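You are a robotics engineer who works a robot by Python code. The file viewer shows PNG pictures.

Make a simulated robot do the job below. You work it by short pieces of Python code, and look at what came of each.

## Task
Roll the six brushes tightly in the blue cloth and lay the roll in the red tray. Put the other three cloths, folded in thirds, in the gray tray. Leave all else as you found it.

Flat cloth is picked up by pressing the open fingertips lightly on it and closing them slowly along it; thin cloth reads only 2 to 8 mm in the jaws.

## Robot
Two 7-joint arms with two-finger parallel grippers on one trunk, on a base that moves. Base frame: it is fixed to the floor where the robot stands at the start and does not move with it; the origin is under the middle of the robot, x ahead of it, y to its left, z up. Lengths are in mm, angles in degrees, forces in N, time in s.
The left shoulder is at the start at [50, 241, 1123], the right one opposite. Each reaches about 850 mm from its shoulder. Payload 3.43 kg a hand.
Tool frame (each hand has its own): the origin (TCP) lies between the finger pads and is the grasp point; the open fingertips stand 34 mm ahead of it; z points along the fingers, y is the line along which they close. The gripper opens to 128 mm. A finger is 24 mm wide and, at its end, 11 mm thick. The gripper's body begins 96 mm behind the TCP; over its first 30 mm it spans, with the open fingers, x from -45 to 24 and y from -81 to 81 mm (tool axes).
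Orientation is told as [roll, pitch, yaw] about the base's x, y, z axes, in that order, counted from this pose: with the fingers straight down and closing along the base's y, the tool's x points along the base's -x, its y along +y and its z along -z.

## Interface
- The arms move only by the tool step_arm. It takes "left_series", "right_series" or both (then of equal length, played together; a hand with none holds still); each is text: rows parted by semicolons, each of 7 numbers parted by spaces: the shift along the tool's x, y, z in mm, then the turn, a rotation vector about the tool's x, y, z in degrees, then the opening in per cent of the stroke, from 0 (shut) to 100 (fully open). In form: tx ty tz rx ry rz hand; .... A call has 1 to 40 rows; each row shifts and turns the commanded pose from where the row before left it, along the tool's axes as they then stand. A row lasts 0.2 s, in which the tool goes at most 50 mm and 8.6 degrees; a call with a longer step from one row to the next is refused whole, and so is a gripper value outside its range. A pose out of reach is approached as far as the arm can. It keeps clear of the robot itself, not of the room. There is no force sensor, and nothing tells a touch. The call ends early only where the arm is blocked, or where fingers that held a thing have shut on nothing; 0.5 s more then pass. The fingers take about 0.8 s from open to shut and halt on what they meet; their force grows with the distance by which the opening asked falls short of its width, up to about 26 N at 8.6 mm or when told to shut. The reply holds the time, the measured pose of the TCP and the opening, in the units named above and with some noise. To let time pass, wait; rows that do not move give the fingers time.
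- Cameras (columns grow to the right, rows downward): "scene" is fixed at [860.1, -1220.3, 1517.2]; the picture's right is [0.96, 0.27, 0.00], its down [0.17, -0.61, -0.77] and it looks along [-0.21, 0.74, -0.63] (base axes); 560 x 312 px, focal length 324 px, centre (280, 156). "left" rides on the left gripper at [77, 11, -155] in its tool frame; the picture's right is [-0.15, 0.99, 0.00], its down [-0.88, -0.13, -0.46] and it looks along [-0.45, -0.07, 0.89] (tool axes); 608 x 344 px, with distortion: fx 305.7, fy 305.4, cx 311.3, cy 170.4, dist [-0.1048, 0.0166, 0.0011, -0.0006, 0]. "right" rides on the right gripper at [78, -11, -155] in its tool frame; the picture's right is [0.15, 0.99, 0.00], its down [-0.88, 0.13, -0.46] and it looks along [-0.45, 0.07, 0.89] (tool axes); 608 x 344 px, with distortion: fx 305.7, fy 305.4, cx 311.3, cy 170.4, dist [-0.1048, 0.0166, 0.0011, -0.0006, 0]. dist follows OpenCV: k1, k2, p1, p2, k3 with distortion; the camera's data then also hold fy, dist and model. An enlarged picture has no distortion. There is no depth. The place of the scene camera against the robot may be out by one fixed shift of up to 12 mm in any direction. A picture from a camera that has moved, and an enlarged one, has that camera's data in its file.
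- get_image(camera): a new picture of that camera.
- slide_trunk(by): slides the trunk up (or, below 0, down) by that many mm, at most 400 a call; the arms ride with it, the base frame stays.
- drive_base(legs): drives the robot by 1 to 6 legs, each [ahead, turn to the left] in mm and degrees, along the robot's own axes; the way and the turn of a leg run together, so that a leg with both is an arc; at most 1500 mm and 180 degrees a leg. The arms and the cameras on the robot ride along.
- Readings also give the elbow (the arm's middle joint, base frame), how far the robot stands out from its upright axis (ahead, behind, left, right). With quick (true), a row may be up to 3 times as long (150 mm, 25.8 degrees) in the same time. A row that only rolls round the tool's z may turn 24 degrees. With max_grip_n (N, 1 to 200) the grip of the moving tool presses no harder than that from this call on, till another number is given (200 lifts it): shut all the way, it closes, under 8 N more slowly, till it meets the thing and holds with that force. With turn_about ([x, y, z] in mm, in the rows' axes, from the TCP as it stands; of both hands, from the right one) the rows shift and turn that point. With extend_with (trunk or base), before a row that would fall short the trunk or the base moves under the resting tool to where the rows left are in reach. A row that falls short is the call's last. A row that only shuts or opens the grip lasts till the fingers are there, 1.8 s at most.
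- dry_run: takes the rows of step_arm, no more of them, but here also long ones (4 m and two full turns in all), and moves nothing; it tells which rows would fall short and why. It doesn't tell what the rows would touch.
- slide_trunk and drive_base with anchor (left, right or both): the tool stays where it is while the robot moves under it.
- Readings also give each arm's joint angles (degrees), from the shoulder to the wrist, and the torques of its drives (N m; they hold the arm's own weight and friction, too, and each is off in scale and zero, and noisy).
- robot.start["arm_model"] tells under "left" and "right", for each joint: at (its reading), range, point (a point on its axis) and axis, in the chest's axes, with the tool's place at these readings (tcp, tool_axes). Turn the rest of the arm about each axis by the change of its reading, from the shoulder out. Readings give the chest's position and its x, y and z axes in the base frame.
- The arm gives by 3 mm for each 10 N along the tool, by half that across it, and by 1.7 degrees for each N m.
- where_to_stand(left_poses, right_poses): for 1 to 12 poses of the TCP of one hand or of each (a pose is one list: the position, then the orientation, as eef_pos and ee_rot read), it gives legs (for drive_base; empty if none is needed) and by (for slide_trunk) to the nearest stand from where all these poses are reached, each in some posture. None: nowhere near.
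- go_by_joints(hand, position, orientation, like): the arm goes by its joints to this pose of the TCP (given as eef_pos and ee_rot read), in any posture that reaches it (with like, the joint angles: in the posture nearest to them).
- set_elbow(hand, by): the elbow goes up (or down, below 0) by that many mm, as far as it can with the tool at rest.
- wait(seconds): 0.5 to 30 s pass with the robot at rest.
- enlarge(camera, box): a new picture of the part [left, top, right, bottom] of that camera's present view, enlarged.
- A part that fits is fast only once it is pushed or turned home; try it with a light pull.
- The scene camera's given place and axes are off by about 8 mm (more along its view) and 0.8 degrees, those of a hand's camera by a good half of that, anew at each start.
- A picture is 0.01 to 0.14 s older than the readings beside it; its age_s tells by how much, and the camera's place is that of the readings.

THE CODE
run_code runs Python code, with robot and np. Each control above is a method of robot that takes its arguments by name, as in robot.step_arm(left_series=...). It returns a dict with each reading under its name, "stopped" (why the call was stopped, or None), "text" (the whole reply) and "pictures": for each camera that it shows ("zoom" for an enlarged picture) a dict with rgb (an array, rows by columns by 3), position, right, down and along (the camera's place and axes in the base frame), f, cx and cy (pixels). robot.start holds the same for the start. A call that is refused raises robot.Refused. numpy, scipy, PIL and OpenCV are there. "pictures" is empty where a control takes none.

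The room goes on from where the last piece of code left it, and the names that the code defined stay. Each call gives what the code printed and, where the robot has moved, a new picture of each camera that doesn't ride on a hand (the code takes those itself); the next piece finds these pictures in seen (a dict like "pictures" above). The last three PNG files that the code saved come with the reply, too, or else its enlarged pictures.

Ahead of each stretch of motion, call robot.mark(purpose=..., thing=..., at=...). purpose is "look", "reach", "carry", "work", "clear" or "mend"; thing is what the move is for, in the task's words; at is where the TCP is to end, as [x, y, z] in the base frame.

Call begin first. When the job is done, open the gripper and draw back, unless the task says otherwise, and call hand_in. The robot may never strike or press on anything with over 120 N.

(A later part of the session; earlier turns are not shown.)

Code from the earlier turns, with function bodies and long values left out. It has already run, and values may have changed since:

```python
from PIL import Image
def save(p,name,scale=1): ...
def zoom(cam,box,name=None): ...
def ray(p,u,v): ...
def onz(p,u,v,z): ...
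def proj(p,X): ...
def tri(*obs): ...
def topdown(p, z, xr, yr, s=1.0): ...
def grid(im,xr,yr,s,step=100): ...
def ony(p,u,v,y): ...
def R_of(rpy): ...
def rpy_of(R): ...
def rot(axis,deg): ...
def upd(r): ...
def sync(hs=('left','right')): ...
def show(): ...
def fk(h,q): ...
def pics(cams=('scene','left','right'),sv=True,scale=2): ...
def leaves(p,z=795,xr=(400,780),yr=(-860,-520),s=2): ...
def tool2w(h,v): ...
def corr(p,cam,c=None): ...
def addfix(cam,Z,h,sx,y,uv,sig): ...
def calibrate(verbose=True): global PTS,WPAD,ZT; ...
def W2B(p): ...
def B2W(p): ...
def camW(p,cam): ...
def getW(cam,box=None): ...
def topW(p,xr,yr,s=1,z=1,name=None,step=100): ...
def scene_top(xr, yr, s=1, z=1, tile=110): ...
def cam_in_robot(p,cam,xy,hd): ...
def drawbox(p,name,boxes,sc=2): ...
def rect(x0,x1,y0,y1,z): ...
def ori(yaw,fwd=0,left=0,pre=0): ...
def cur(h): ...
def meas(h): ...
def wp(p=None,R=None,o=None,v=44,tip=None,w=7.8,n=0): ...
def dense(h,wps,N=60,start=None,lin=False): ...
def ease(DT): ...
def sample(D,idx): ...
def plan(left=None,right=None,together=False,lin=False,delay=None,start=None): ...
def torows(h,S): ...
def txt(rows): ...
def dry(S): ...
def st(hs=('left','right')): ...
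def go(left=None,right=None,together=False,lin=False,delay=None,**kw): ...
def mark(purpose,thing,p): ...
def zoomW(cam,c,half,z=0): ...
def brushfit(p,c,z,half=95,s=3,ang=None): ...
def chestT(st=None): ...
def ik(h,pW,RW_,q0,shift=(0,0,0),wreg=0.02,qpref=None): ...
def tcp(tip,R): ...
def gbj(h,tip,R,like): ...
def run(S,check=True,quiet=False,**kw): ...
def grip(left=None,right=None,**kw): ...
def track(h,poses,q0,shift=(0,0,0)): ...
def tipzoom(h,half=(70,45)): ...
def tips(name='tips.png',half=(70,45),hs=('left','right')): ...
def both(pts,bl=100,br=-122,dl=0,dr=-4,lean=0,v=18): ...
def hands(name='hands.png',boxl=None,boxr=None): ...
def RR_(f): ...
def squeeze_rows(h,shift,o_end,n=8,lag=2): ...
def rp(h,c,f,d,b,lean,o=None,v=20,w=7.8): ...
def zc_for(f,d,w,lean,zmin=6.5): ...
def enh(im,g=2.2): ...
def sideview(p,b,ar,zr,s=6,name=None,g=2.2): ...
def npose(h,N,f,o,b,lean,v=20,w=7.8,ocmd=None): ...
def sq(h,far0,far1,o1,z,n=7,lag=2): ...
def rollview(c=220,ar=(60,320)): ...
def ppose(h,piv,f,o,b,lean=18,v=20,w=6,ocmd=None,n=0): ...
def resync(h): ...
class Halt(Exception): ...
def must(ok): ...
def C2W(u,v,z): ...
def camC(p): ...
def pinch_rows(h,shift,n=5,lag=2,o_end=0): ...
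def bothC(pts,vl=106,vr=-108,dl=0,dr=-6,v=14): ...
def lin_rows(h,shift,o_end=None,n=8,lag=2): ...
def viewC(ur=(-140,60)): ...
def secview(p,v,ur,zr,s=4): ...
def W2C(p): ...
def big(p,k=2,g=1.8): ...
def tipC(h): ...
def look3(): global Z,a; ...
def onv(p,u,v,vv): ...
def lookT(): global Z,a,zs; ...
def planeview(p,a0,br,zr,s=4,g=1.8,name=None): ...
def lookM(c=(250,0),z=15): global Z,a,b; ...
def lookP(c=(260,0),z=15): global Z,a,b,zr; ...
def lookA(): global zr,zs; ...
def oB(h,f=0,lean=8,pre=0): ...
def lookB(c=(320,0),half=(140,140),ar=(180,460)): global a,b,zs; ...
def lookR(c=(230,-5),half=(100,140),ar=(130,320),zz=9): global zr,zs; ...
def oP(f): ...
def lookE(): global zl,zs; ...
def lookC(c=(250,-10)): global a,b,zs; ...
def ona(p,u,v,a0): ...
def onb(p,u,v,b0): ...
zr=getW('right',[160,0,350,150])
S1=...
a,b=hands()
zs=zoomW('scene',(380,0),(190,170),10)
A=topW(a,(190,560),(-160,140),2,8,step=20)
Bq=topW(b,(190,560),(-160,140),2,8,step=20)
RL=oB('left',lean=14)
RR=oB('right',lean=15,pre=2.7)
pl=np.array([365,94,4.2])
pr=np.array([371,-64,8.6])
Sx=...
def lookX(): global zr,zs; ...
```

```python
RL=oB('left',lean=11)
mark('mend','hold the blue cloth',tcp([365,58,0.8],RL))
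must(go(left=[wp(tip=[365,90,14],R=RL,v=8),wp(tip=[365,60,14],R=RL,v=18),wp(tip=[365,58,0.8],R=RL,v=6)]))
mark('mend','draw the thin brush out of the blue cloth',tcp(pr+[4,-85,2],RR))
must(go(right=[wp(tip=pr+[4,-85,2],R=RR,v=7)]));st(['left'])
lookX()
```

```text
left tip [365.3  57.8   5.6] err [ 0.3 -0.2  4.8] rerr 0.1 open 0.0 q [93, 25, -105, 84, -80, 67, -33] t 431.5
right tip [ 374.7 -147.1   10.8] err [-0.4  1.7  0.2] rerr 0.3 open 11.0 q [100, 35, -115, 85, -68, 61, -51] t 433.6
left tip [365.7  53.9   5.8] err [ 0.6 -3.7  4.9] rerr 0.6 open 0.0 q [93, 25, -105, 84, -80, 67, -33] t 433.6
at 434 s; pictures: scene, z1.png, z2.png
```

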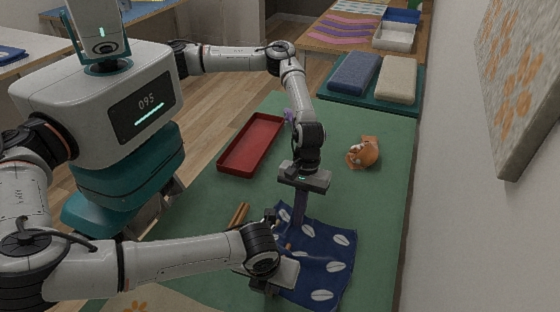

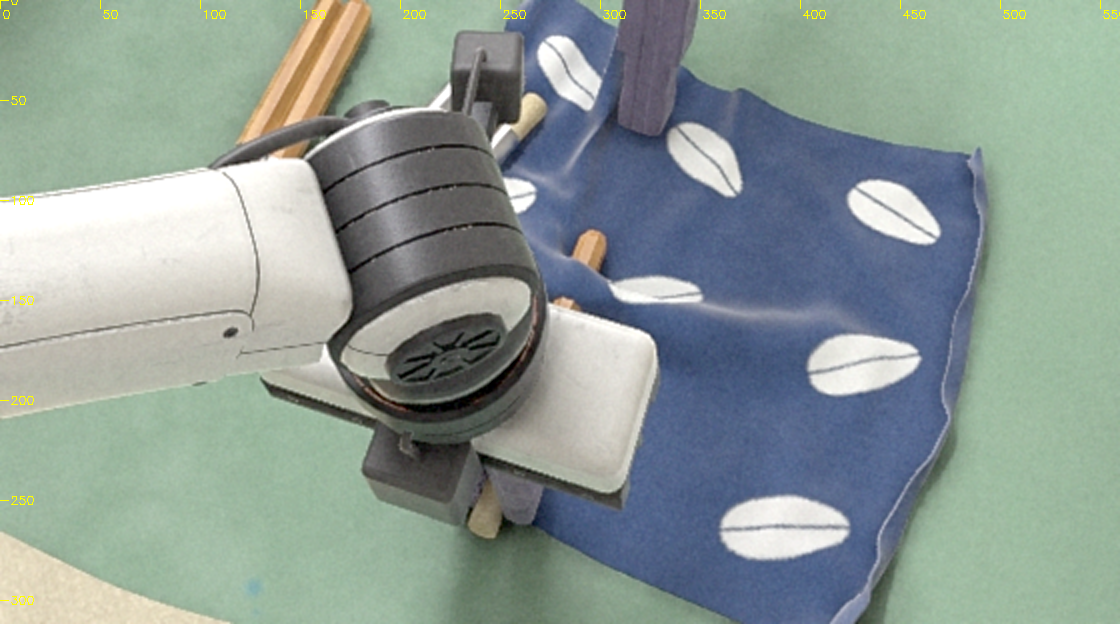

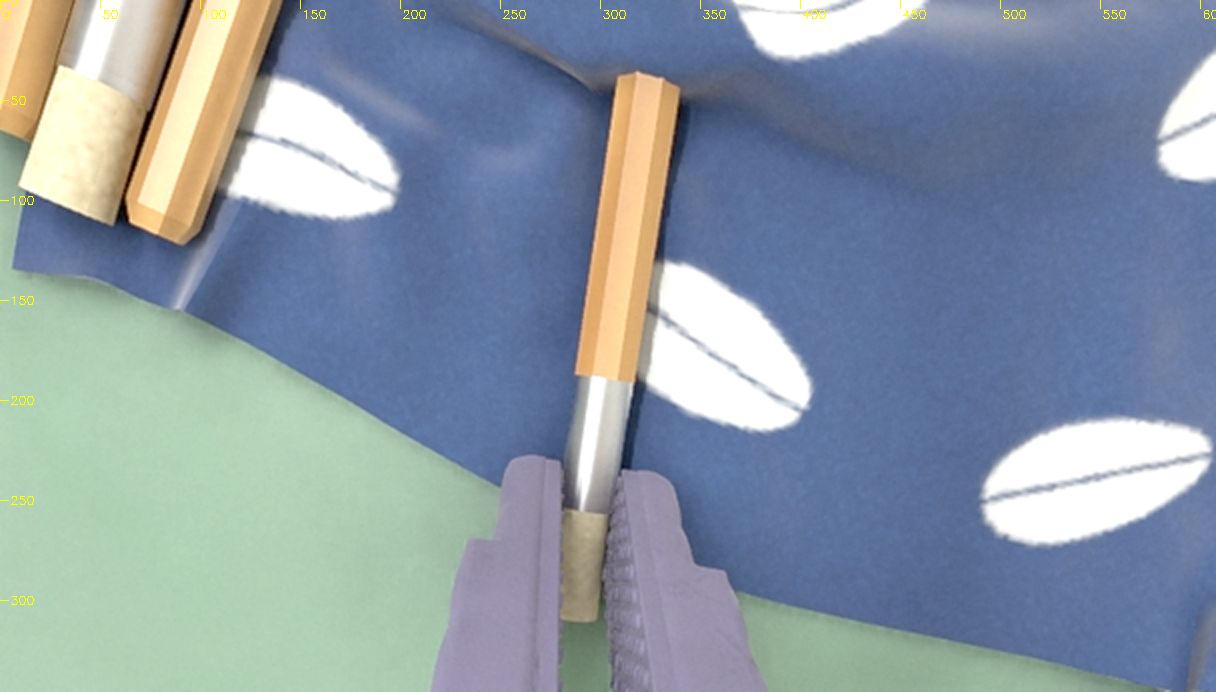

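```python
mark('mend','draw the thin brush out of the blue cloth',tcp(pr+[7,-142,2],RR))
must(go(right=[wp(tip=pr+[6.7,-142,2],R=RR,v=8)]));st(['left'])
lookX()
```

```text
right tip [ 377.6 -206.2   10.2] err [-0.2 -0.2 -0.4] rerr 0.1 open 11.0 q [99, 42, -115, 84, -68, 64, -58] t 435.7
left tip [365.8  55.7   5.7] err [ 0.7 -2.1  4.8] rerr 0.3 open 0.0 q [93, 25, -105, 84, -80, 67, -33] t 435.7
at 436 s; pictures: scene, z1.png, z2.png
```

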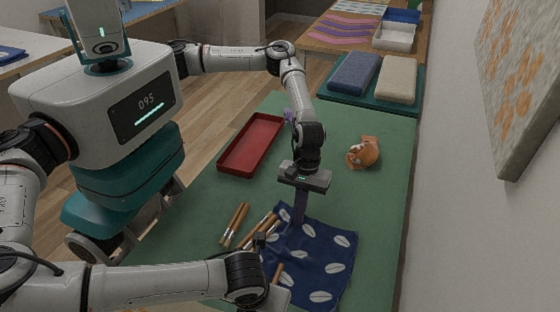

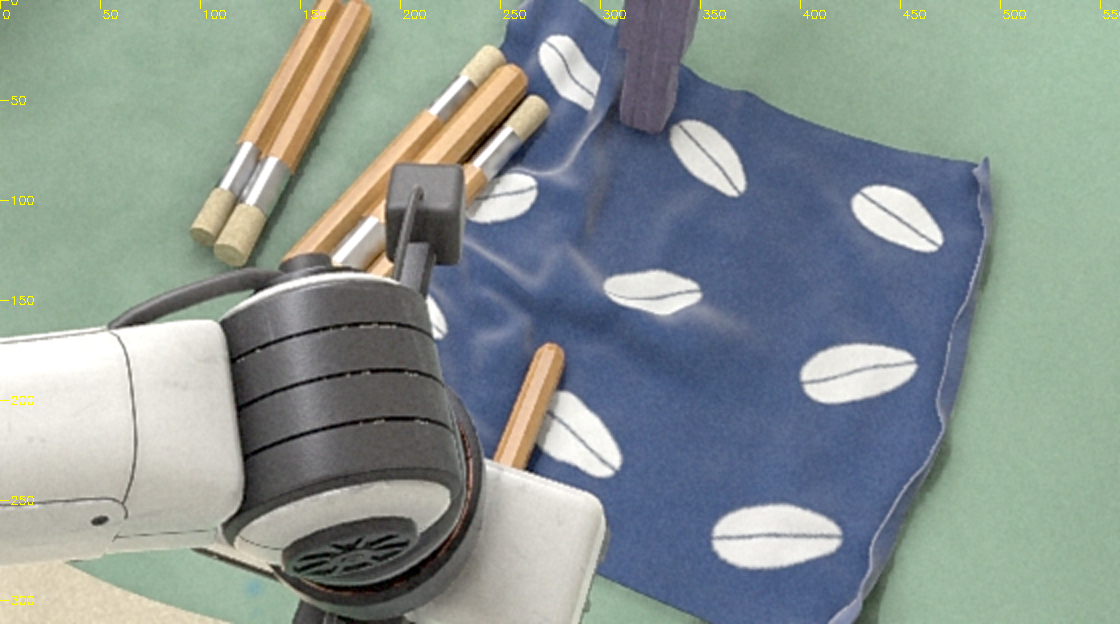

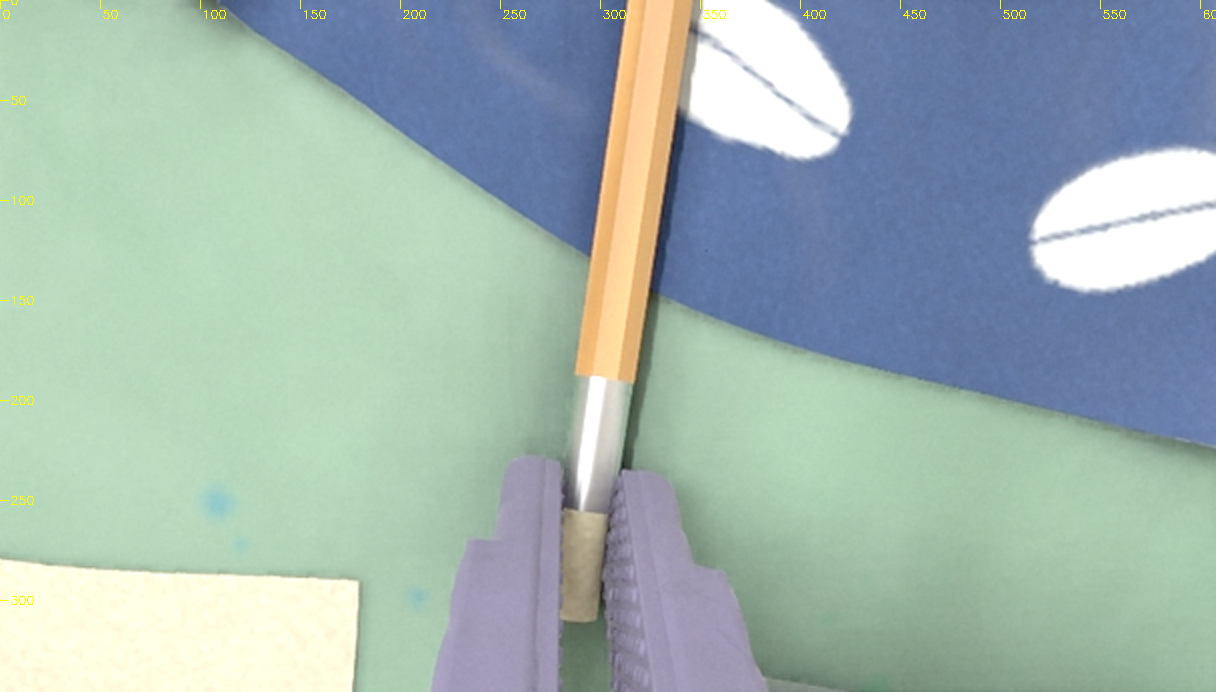

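```python
mark('reach','three brushes',tcp([275,-20,110],ori(90)))
must(go(left=[wp(tip=[362,56,35],R=oB('left',lean=10),v=18),wp(tip=[320,20,100],R=oB('left',lean=5),o=50,v=35),wp(tip=[285,-10,115],R=ori(90,pre=-8),o=70,v=25)],
        right=[wp(tip=[378,-215,35],R=RR,v=16),wp(tip=[375,-275,75],R=RR,v=28)]))
a=getW('left');zs=zoomW('scene',(370,-20),(200,170),10);Image.fromarray(big(zs,2,1.8)).save('z1.png')
A=topW(a,(170,560),(-190,140),2,6,step=20);Bq=topW(zs,(170,560),(-190,140),2,6,step=20);Image.fromarray(enh(np.hstack([A,Bq]),1.6)).save('top.png')
zl=getW('left',[200,0,460,160]);Image.fromarray(big(zl,2,1.6)).save('z2.png')
```

```text
left tip [284.4  -9.7 115.1] err [-0.8  0.4  0.1] rerr 0.3 open 70.1 q [108, 12, -101, 92, -73, 82, -20] t 437.7
right tip [ 375.2 -274.8   75. ] err [0.2 0.2 0.1] rerr 0.1 open 11.0 q [107, 50, -114, 84, -64, 74, -66] t 437.7
at 438 s; pictures: scene, z1.png, top.png, z2.png
```

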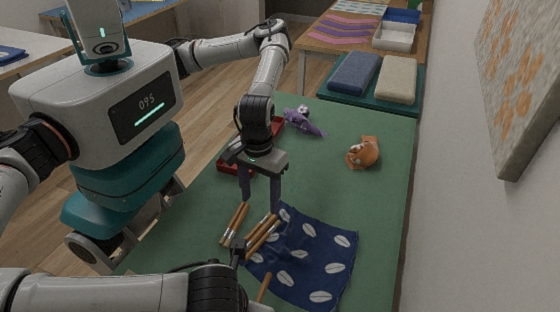

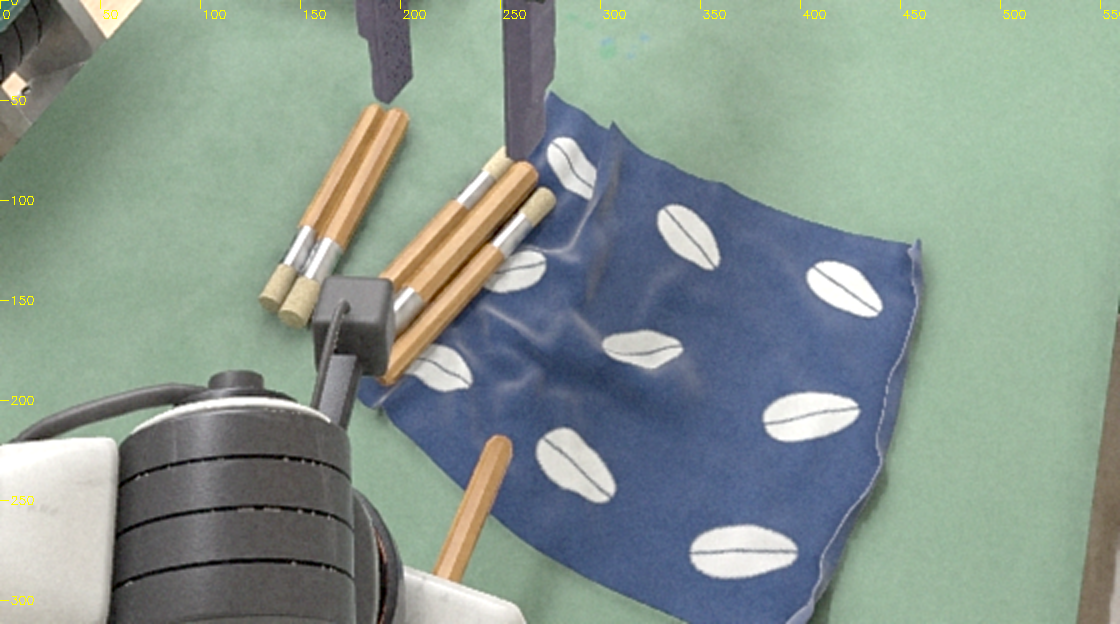

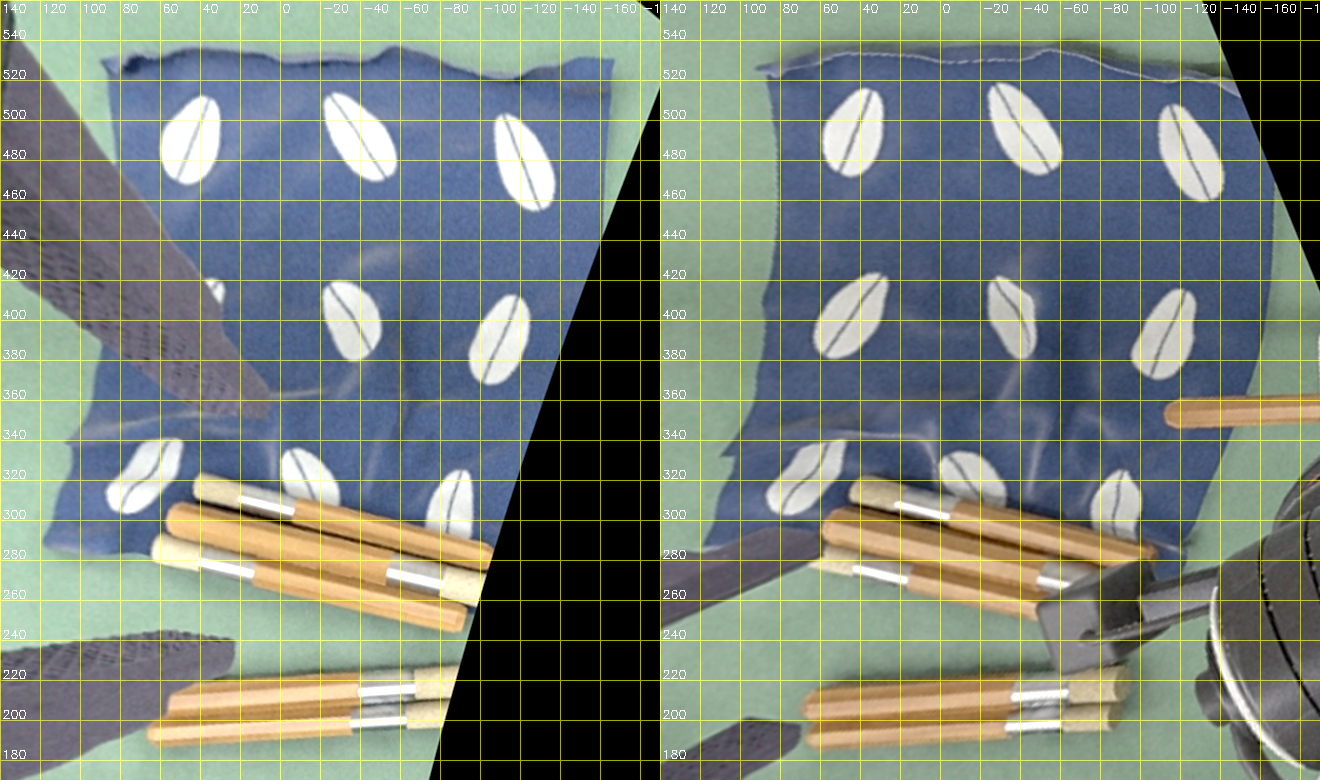

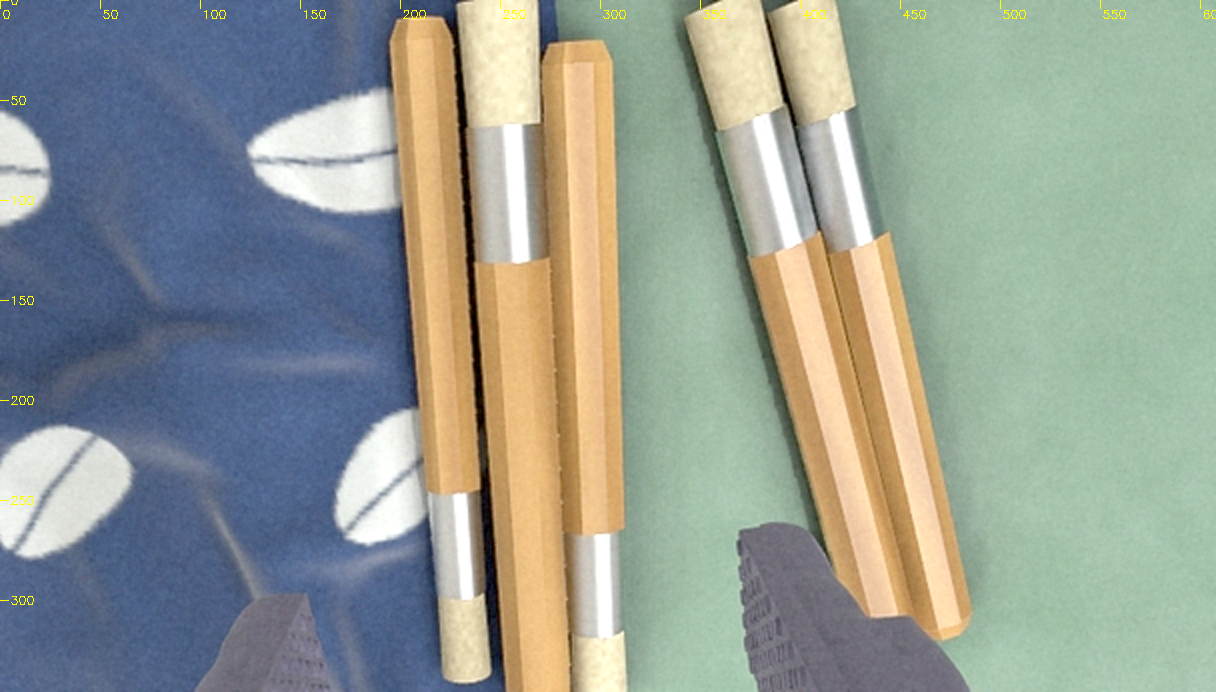

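```python
R1=ori(90,pre=-12.5);p1=np.array([283.5,-23,5.8])
mark('reach','three brushes',tcp(p1,R1))
must(go(left=[wp(tip=p1+[0,0,40],R=R1,o=60,v=30),wp(tip=p1,R=R1,v=12)]))
must(grip(left=0,max_grip_n=10))
zl=getW('left',[180,0,440,260]);Image.fromarray(big(zl,2,1.6)).save('z2.png')
```

```text
left tip [283.4 -23.1   5.6] err [-0.2 -0.1 -0.2] rerr 0.3 open 60.0 q [97, 8, -108, 90, -83, 73, -22] t 439.5
left tip [283.3 -23.2   5.5] err [-0.3 -0.1 -0.3] rerr 0.2 open 43.5 q [97, 8, -108, 90, -83, 73, -22] t 444.6
at 445 s; pictures: scene, z2.png
```

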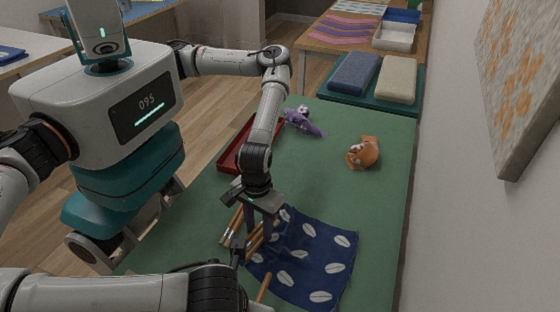

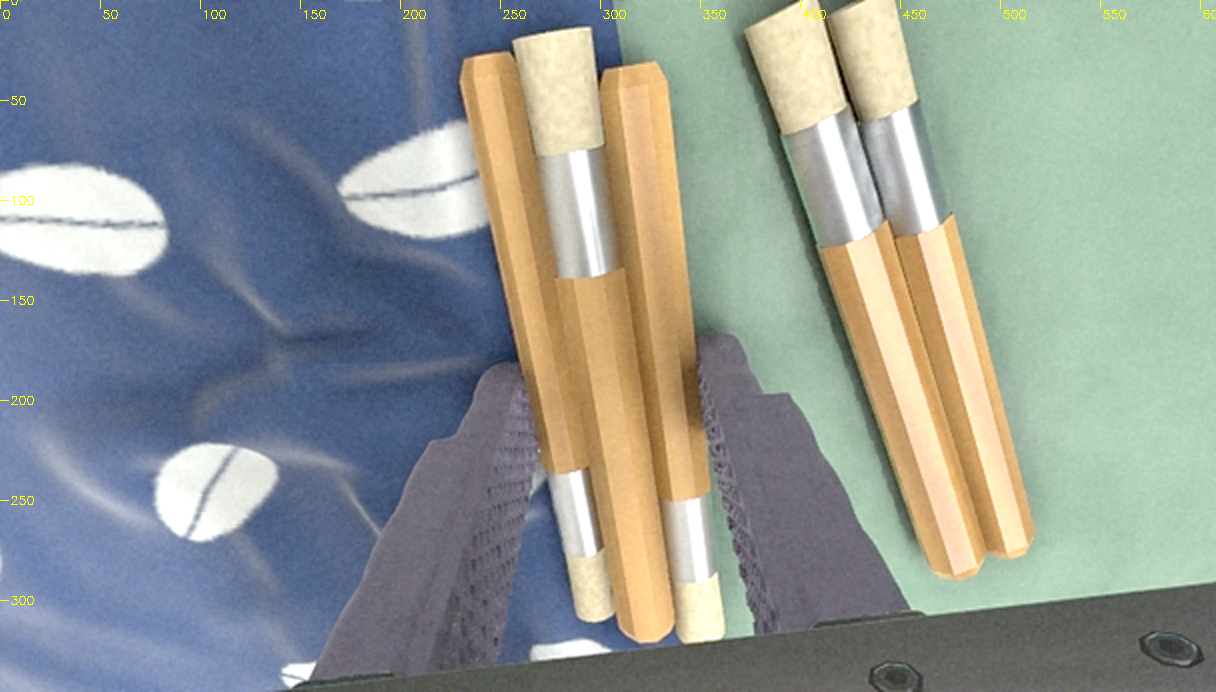

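```python
R2=ori(90,pre=-3);p2=np.array([379,-33,6.8])
mark('carry','three brushes',tcp(p2,R2))
must(go(left=[wp(tip=p1+[4,0,20],R=R1,v=9),wp(tip=[335,-28,32],R=ori(90,pre=-7),v=20),wp(tip=p2+[-3,0,18],R=R2,v=18),wp(tip=p2,R=R2,v=7)]))
zl=getW('left',[180,0,440,260]);Image.fromarray(big(zl,2,1.6)).save('z2.png')
zs=zoomW('scene',(350,-20),(120,160),10);Image.fromarray(big(zs,2,1.8)).save('z1.png')
```

```text
left tip [379.2 -33.2   6.1] err [ 0.4 -0.1 -0.7] rerr 0.3 open 43.5 q [93, 0, -106, 61, -80, 77, -33] t 447.4
at 448 s; pictures: scene, z2.png, z1.png
```

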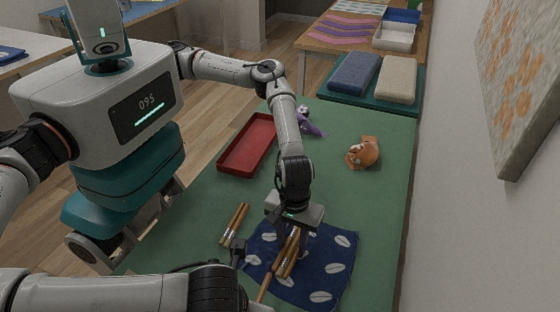

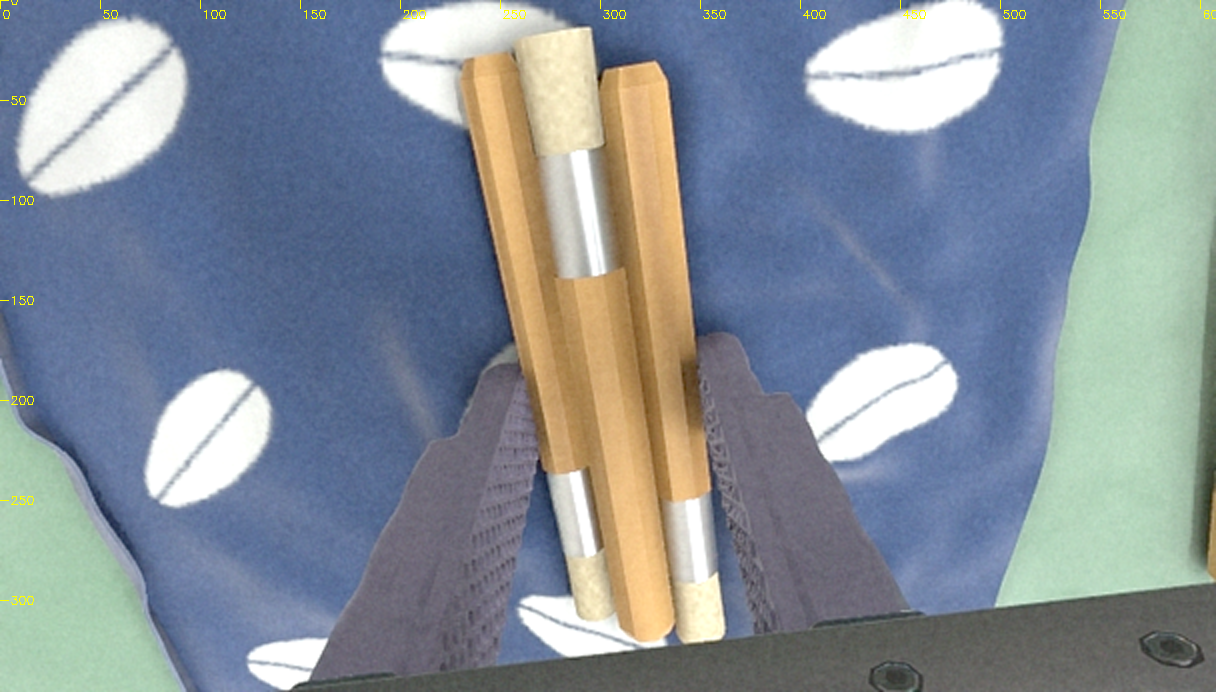

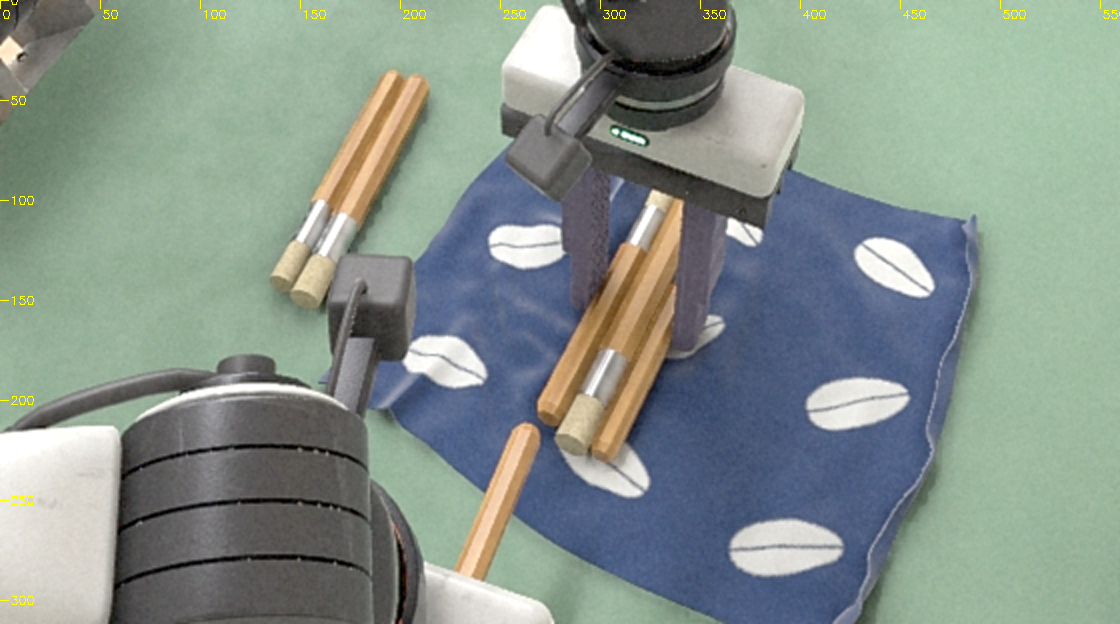

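```python
R3=ori(90,pre=4.5);p3=np.array([206,-10,5.0])
mark('reach','two brushes',tcp(p3,R3))
must(run({'left':[(cur('left')[0]+[0,0,0.3],R2,50),(cur('left')[0]+[0,0,0.6],R2,52),(cur('left')[0]+[0,0,1],R2,52)]},max_grip_n=200,quiet=True))
must(go(left=[wp(tip=p2+[0,0,28],R=R2,o=52,v=14),wp(tip=[290,-20,62],R=ori(90),o=50,v=38),wp(tip=p3+[3,0,35],R=R3,o=48,v=30),wp(tip=p3,R=R3,v=12)]))
must(grip(left=24))
zl=getW('left',[100,0,440,260]);Image.fromarray(big(zl,2,1.6)).save('z2.png')
zs=zoomW('scene',(378,-33),(50,110),12);Image.fromarray(big(zs,2,1.8)).save('z1.png')
Image.fromarray(enh(topW(zs,(330,430),(-150,90),4.5,12,step=10),1.4)).save('top.png')
```

```text
left tip [206.3  -9.7   4.5] err [ 0.3  0.4 -0.5] rerr 0.1 open 47.7 q [100, 11, -110, 108, -86, 70, 10] t 451.8
left tip [206.3  -9.8   4.4] err [ 0.3  0.3 -0.6] rerr 0.1 open 28.6 q [100, 11, -110, 108, -86, 70, 10] t 456.9
at 457 s; pictures: scene, z2.png, z1.png, top.png
```

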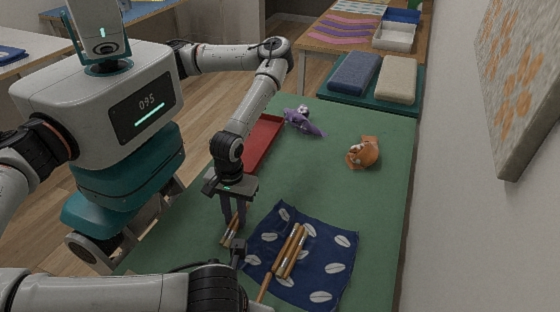

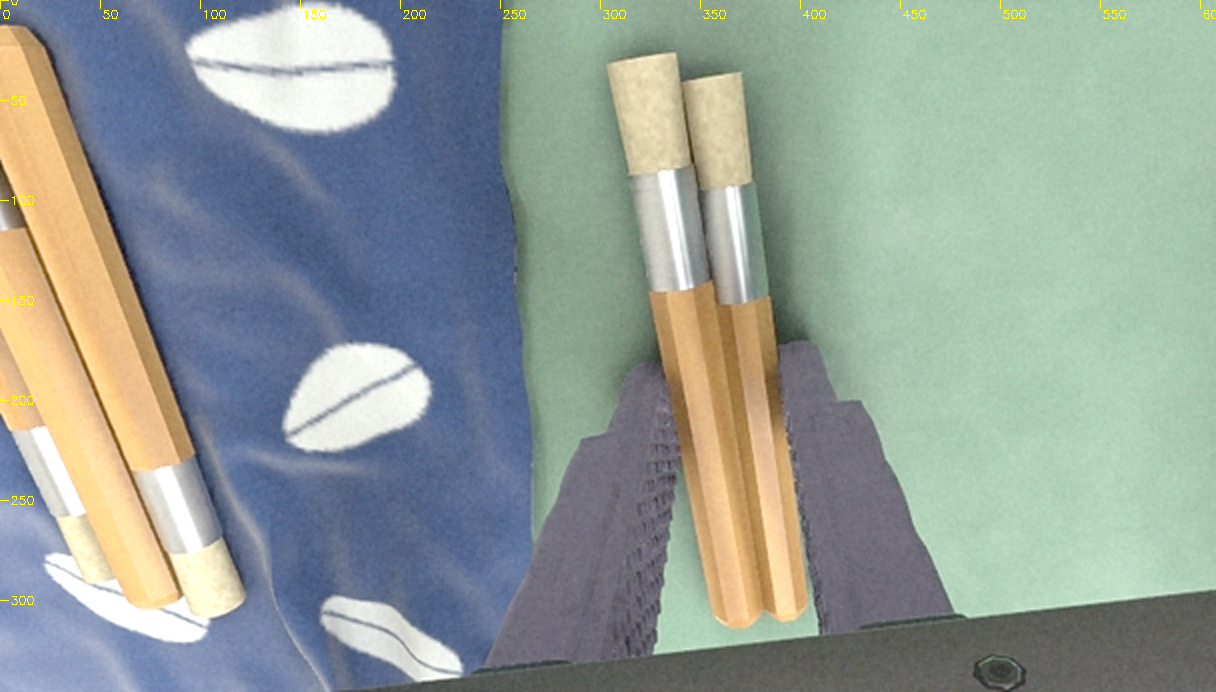

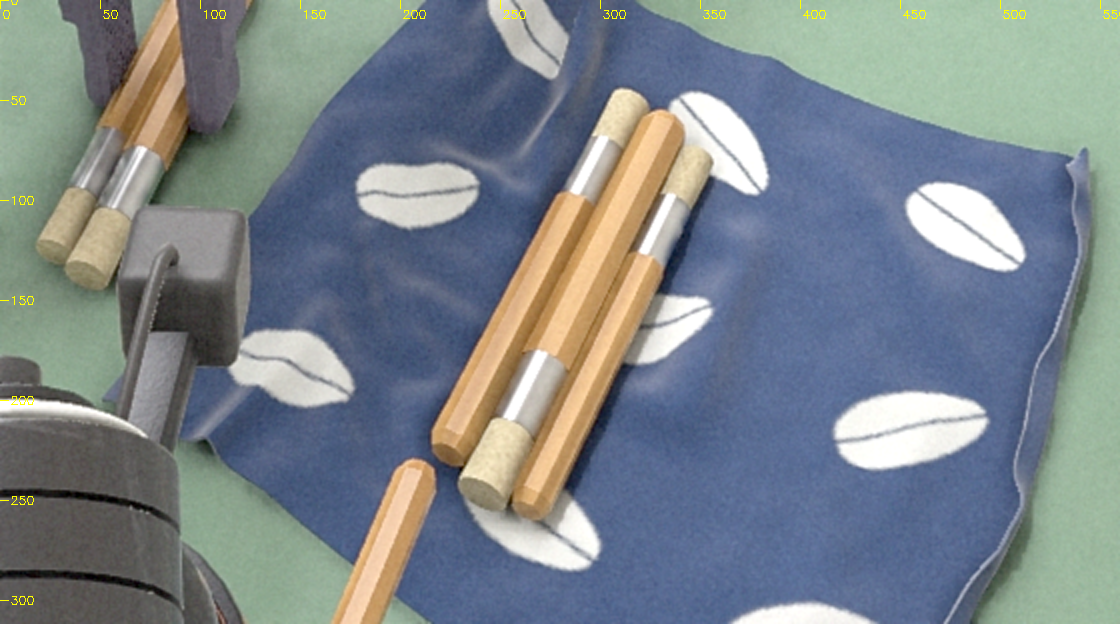

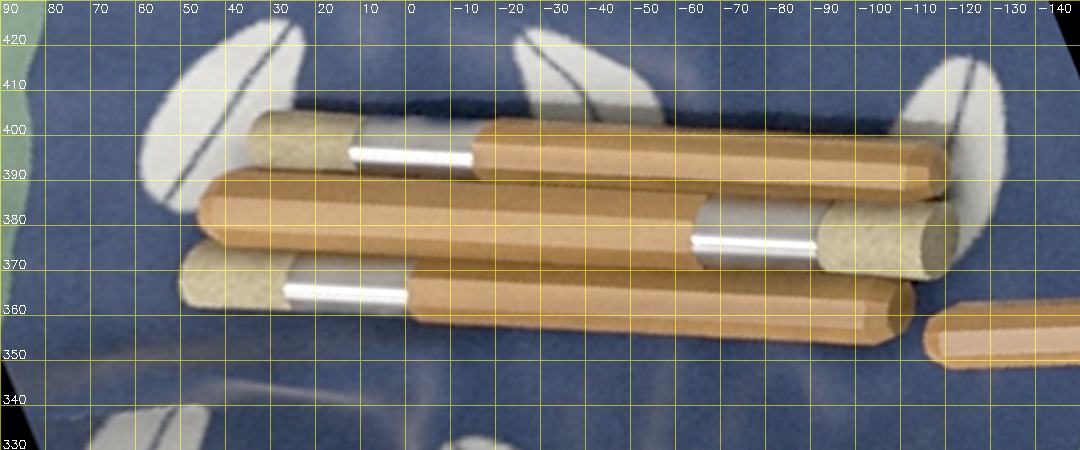

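```python
p4=np.array([379.5,-35,21.5])
mark('carry','two brushes',tcp(p4,R2))
must(go(left=[wp(tip=p3+[3,0,25],R=R3,v=12),wp(tip=[290,-22,58],R=ori(90),v=32),wp(tip=p4+[-3,0,20],R=R2,v=24),wp(tip=p4,R=R2,v=6)]))
p=cur('left')[0]
must(run({'left':[(p+[0,0,dz],R2,o_) for dz,o_ in((-0.2,30),(-0.4,33),(-0.7,36),(-1,39),(-1.2,42),(-1.3,45),(-1.4,45),(-1.5,45))]}))
zl=getW('left',[180,0,440,260]);Image.fromarray(big(zl,2,1.6)).save('z2.png')
zs=zoomW('scene',(378,-33),(50,110),12);Image.fromarray(big(zs,2,1.8)).save('z1.png')
zr=getW('right',[200,0,420,160]);Image.fromarray(big(zr,2,1.6)).save('z3.png')
```

```text
left tip [379.8 -34.5  21.4] err [ 0.3  0.6 -0.1] rerr 0.2 open 28.6 q [94, 0, -106, 62, -78, 78, -33] t 460.0
left tip [379.7 -34.3  19.6] err [ 0.2  0.7 -0.4] rerr 0.1 open 44.6 q [94, 0, -106, 62, -78, 78, -33] t 462.0
at 462 s; pictures: scene, z2.png, z1.png, z3.png
```

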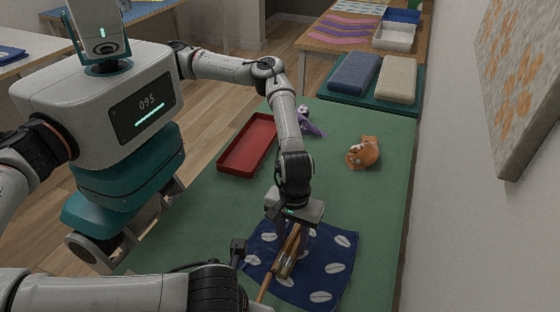

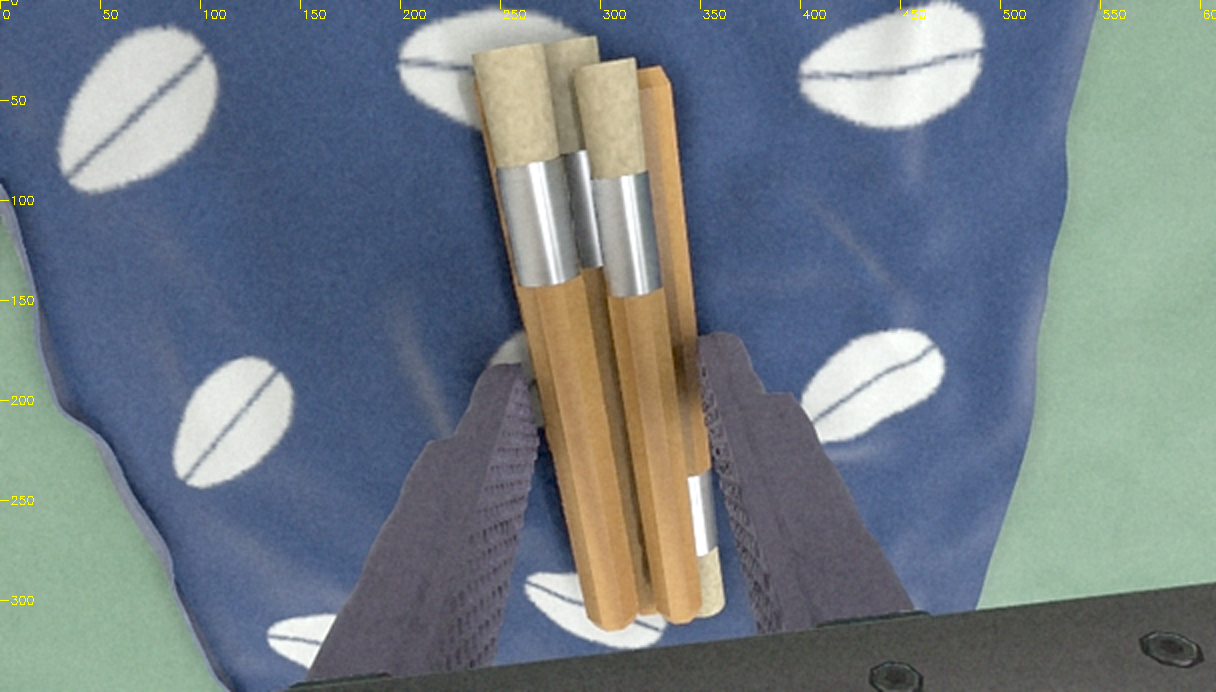

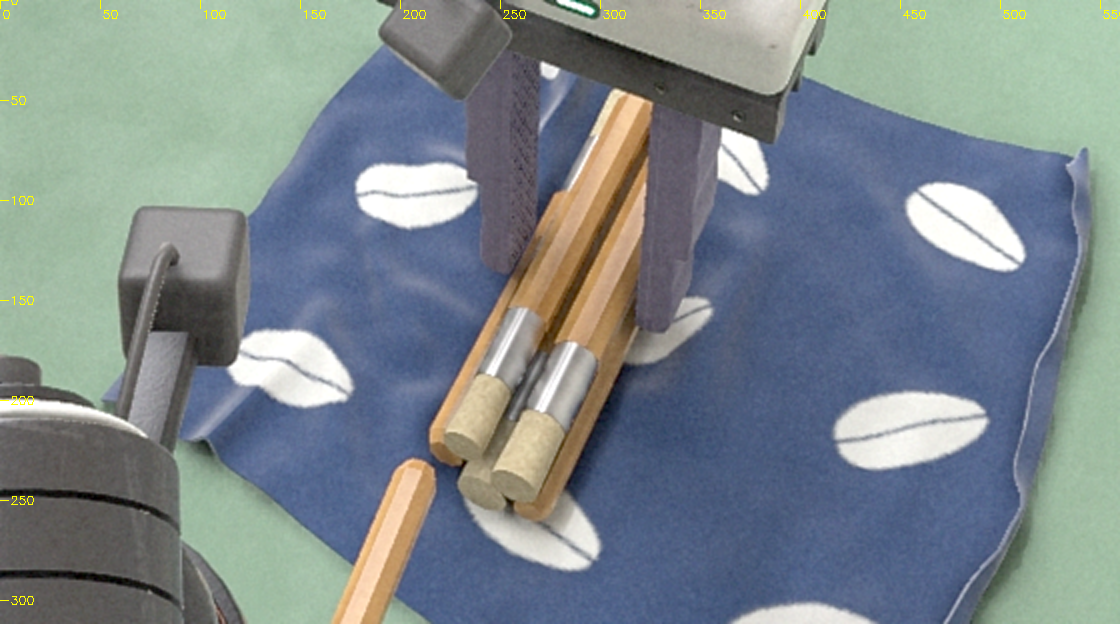

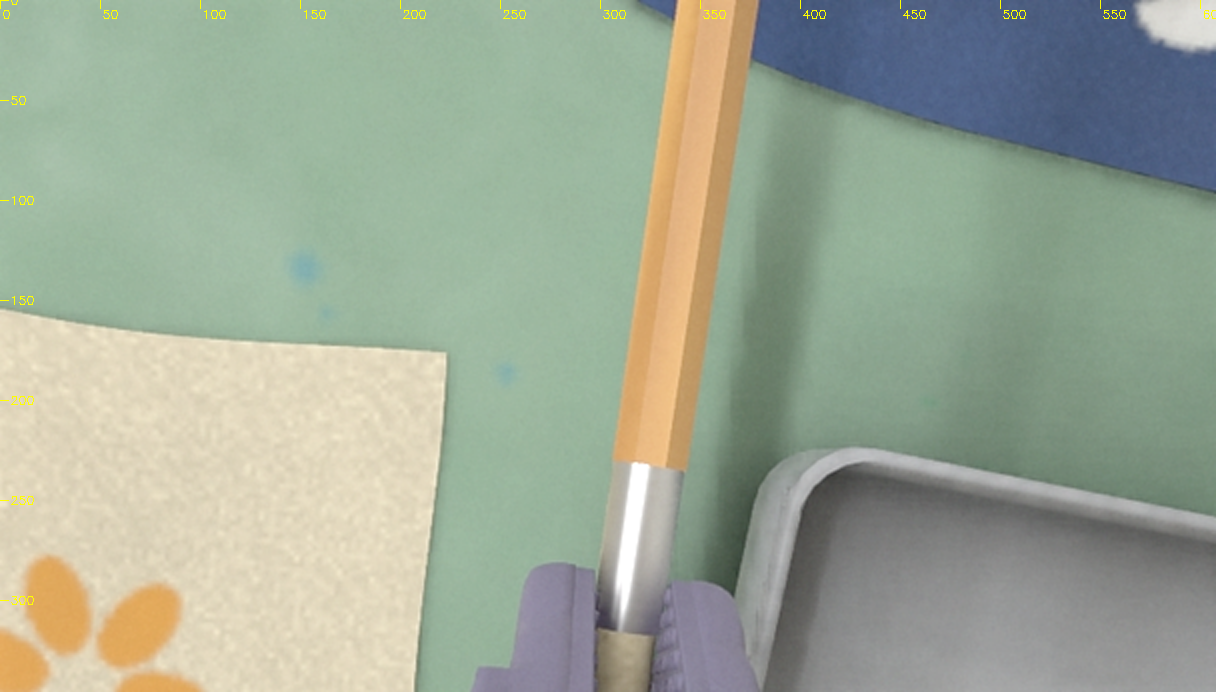

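```python
R5=oB('right',lean=15,pre=-3);p5=np.array([378,-88,36.2])
mark('carry','thin brush',tcp(p5,R5))
Sx=plan(left=[wp(tip=[379.5,-35,50],R=R2,o=48,v=15),wp(tip=[350,40,90],R=oB('left',lean=4),o=35,v=38),wp(tip=[300,112,75],R=oB('left'),o=26,v=35)],
        right=[wp(tip=[378,-110,70],R=R5,v=32),wp(tip=p5+[0,0,12],R=R5,v=16)],delay={'right':4})
must(run(Sx))
zr=getW('right',[200,0,420,200]);Image.fromarray(big(zr,2,1.6)).save('z3.png')
zs=zoomW('scene',(378,-33),(50,110),12);Image.fromarray(big(zs,2,1.8)).save('z1.png')
A=topW(zr,(340,420),(-130,60),5,26,step=10);Bq=topW(zr,(340,420),(-130,60),5,49,step=10);Image.fromarray(enh(np.vstack([A,Bq]),1.5)).save('top.png')
```

```text
left tip [300.1 112.3  74.5] err [ 0.1  0.4 -0.5] rerr 0.2 open 25.8 q [103, 38, -104, 105, -78, 75, -26] t 465.0
right tip [378.6 -87.9  47.6] err [ 0.5  0.2 -0.6] rerr 0.2 open 11.0 q [104, 28, -115, 85, -66, 61, -38] t 465.0
at 465 s; pictures: scene, z3.png, z1.png, top.png
```

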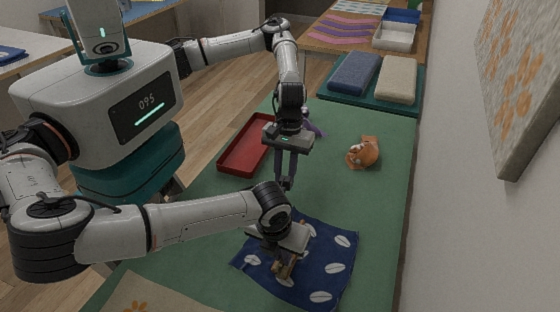

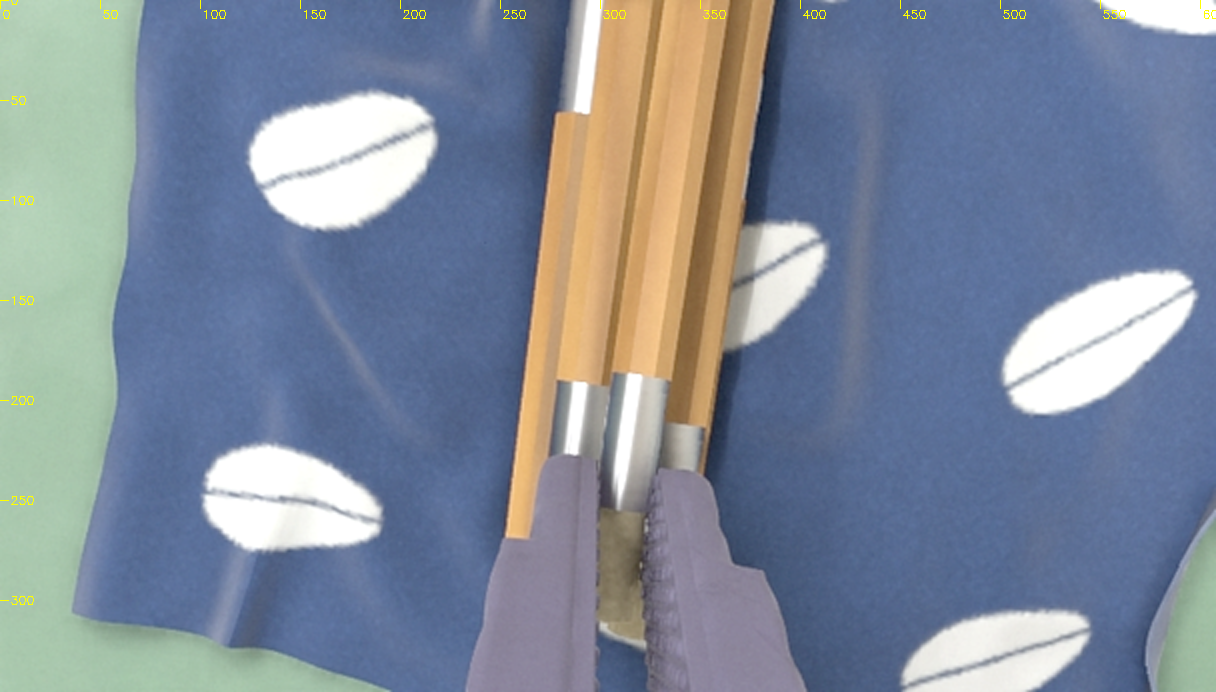

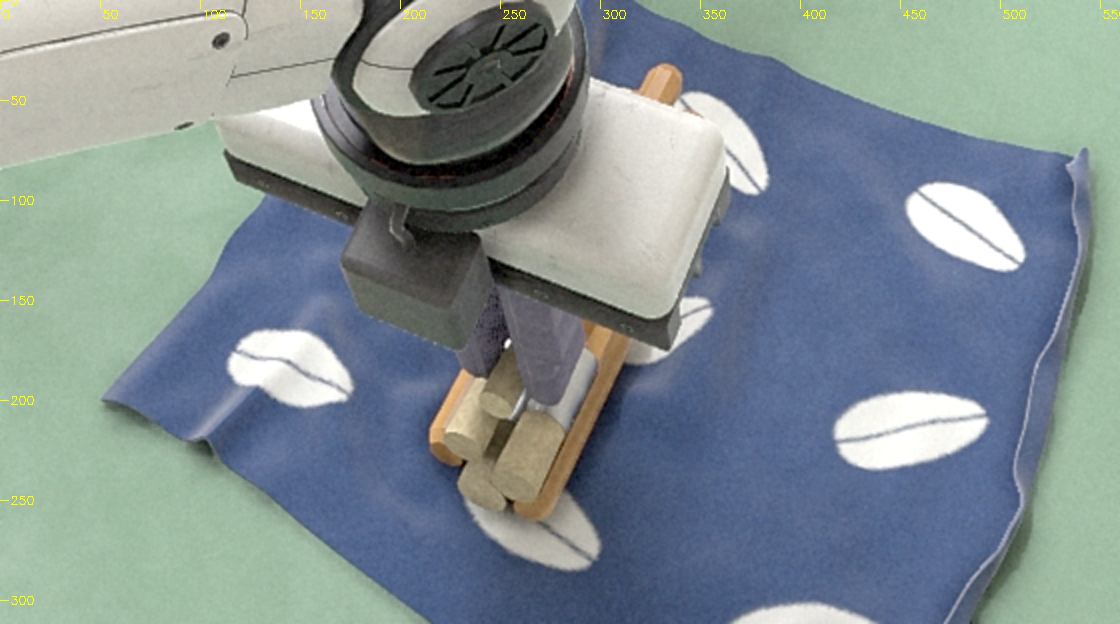

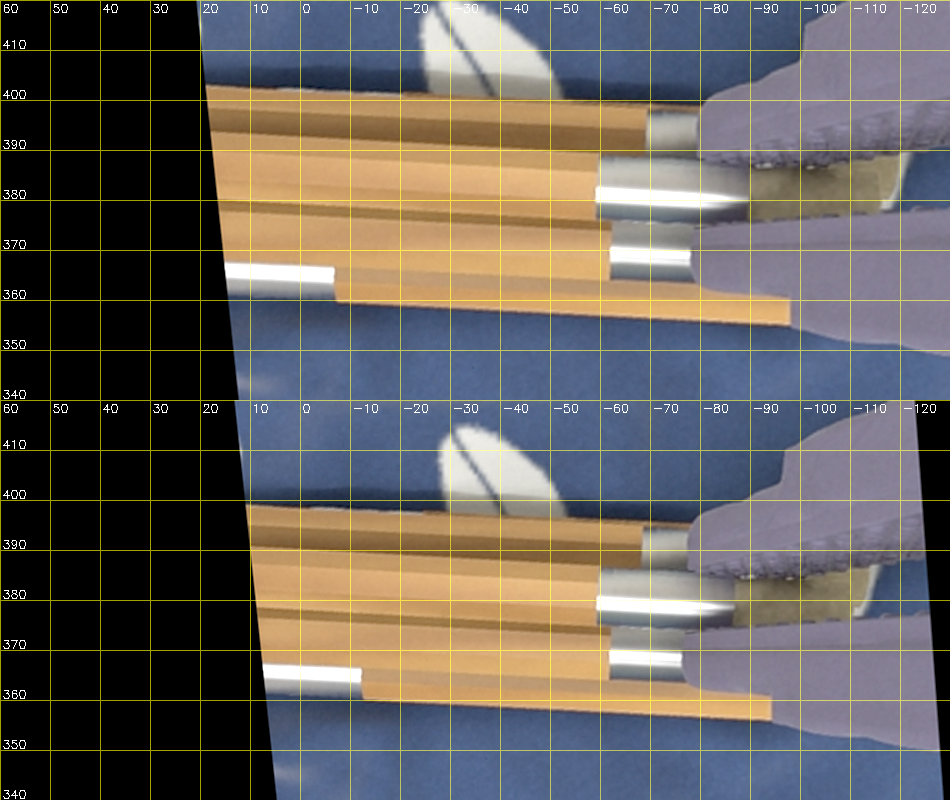

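```python
must(go(right=[wp(tip=p5+[0.3,0,1],R=R5,v=5)]))
p=cur('right')[0]
must(run({'right':[(p+[0,0,dz],R5,o_) for dz,o_ in((0.2,15),(0.4,19),(0.6,22),(0.8,22))]},quiet=True))
mark('reach','near corners of the blue cloth',tcp([280,-112,70],oB('right')))
must(go(right=[wp(tip=p5+[0,-4,22],R=R5,o=24,v=12),wp(tip=[330,-105,78],R=oB('right',lean=11),o=26,v=28),wp(tip=[285,-110,70],R=oB('right'),o=26,v=25)]))
a,b=hands();zs=zoomW('scene',(370,-20),(200,170),10);Image.fromarray(big(zs,2,1.8)).save('z1.png')
A=topW(a,(230,440),(-170,140),2.6,4,step=20);Bq=topW(b,(230,440),(-170,140),2.6,4,step=20);Image.fromarray(enh(np.hstack([A,Bq]),1.6)).save('top.png')
```

```text
right tip [378.9 -88.3  37. ] err [ 0.5 -0.2 -0.1] rerr 0.3 open 11.0 q [103, 27, -115, 85, -67, 60, -38] t 466.3
right tip [ 285.1 -110.4   69.9] err [ 0.  -0.4 -0.1] rerr 0.2 open 25.9 q [114, 33, -118, 108, -71, 64, -24] t 469.0
at 469 s; pictures: scene, hands.png, z1.png, top.png
```

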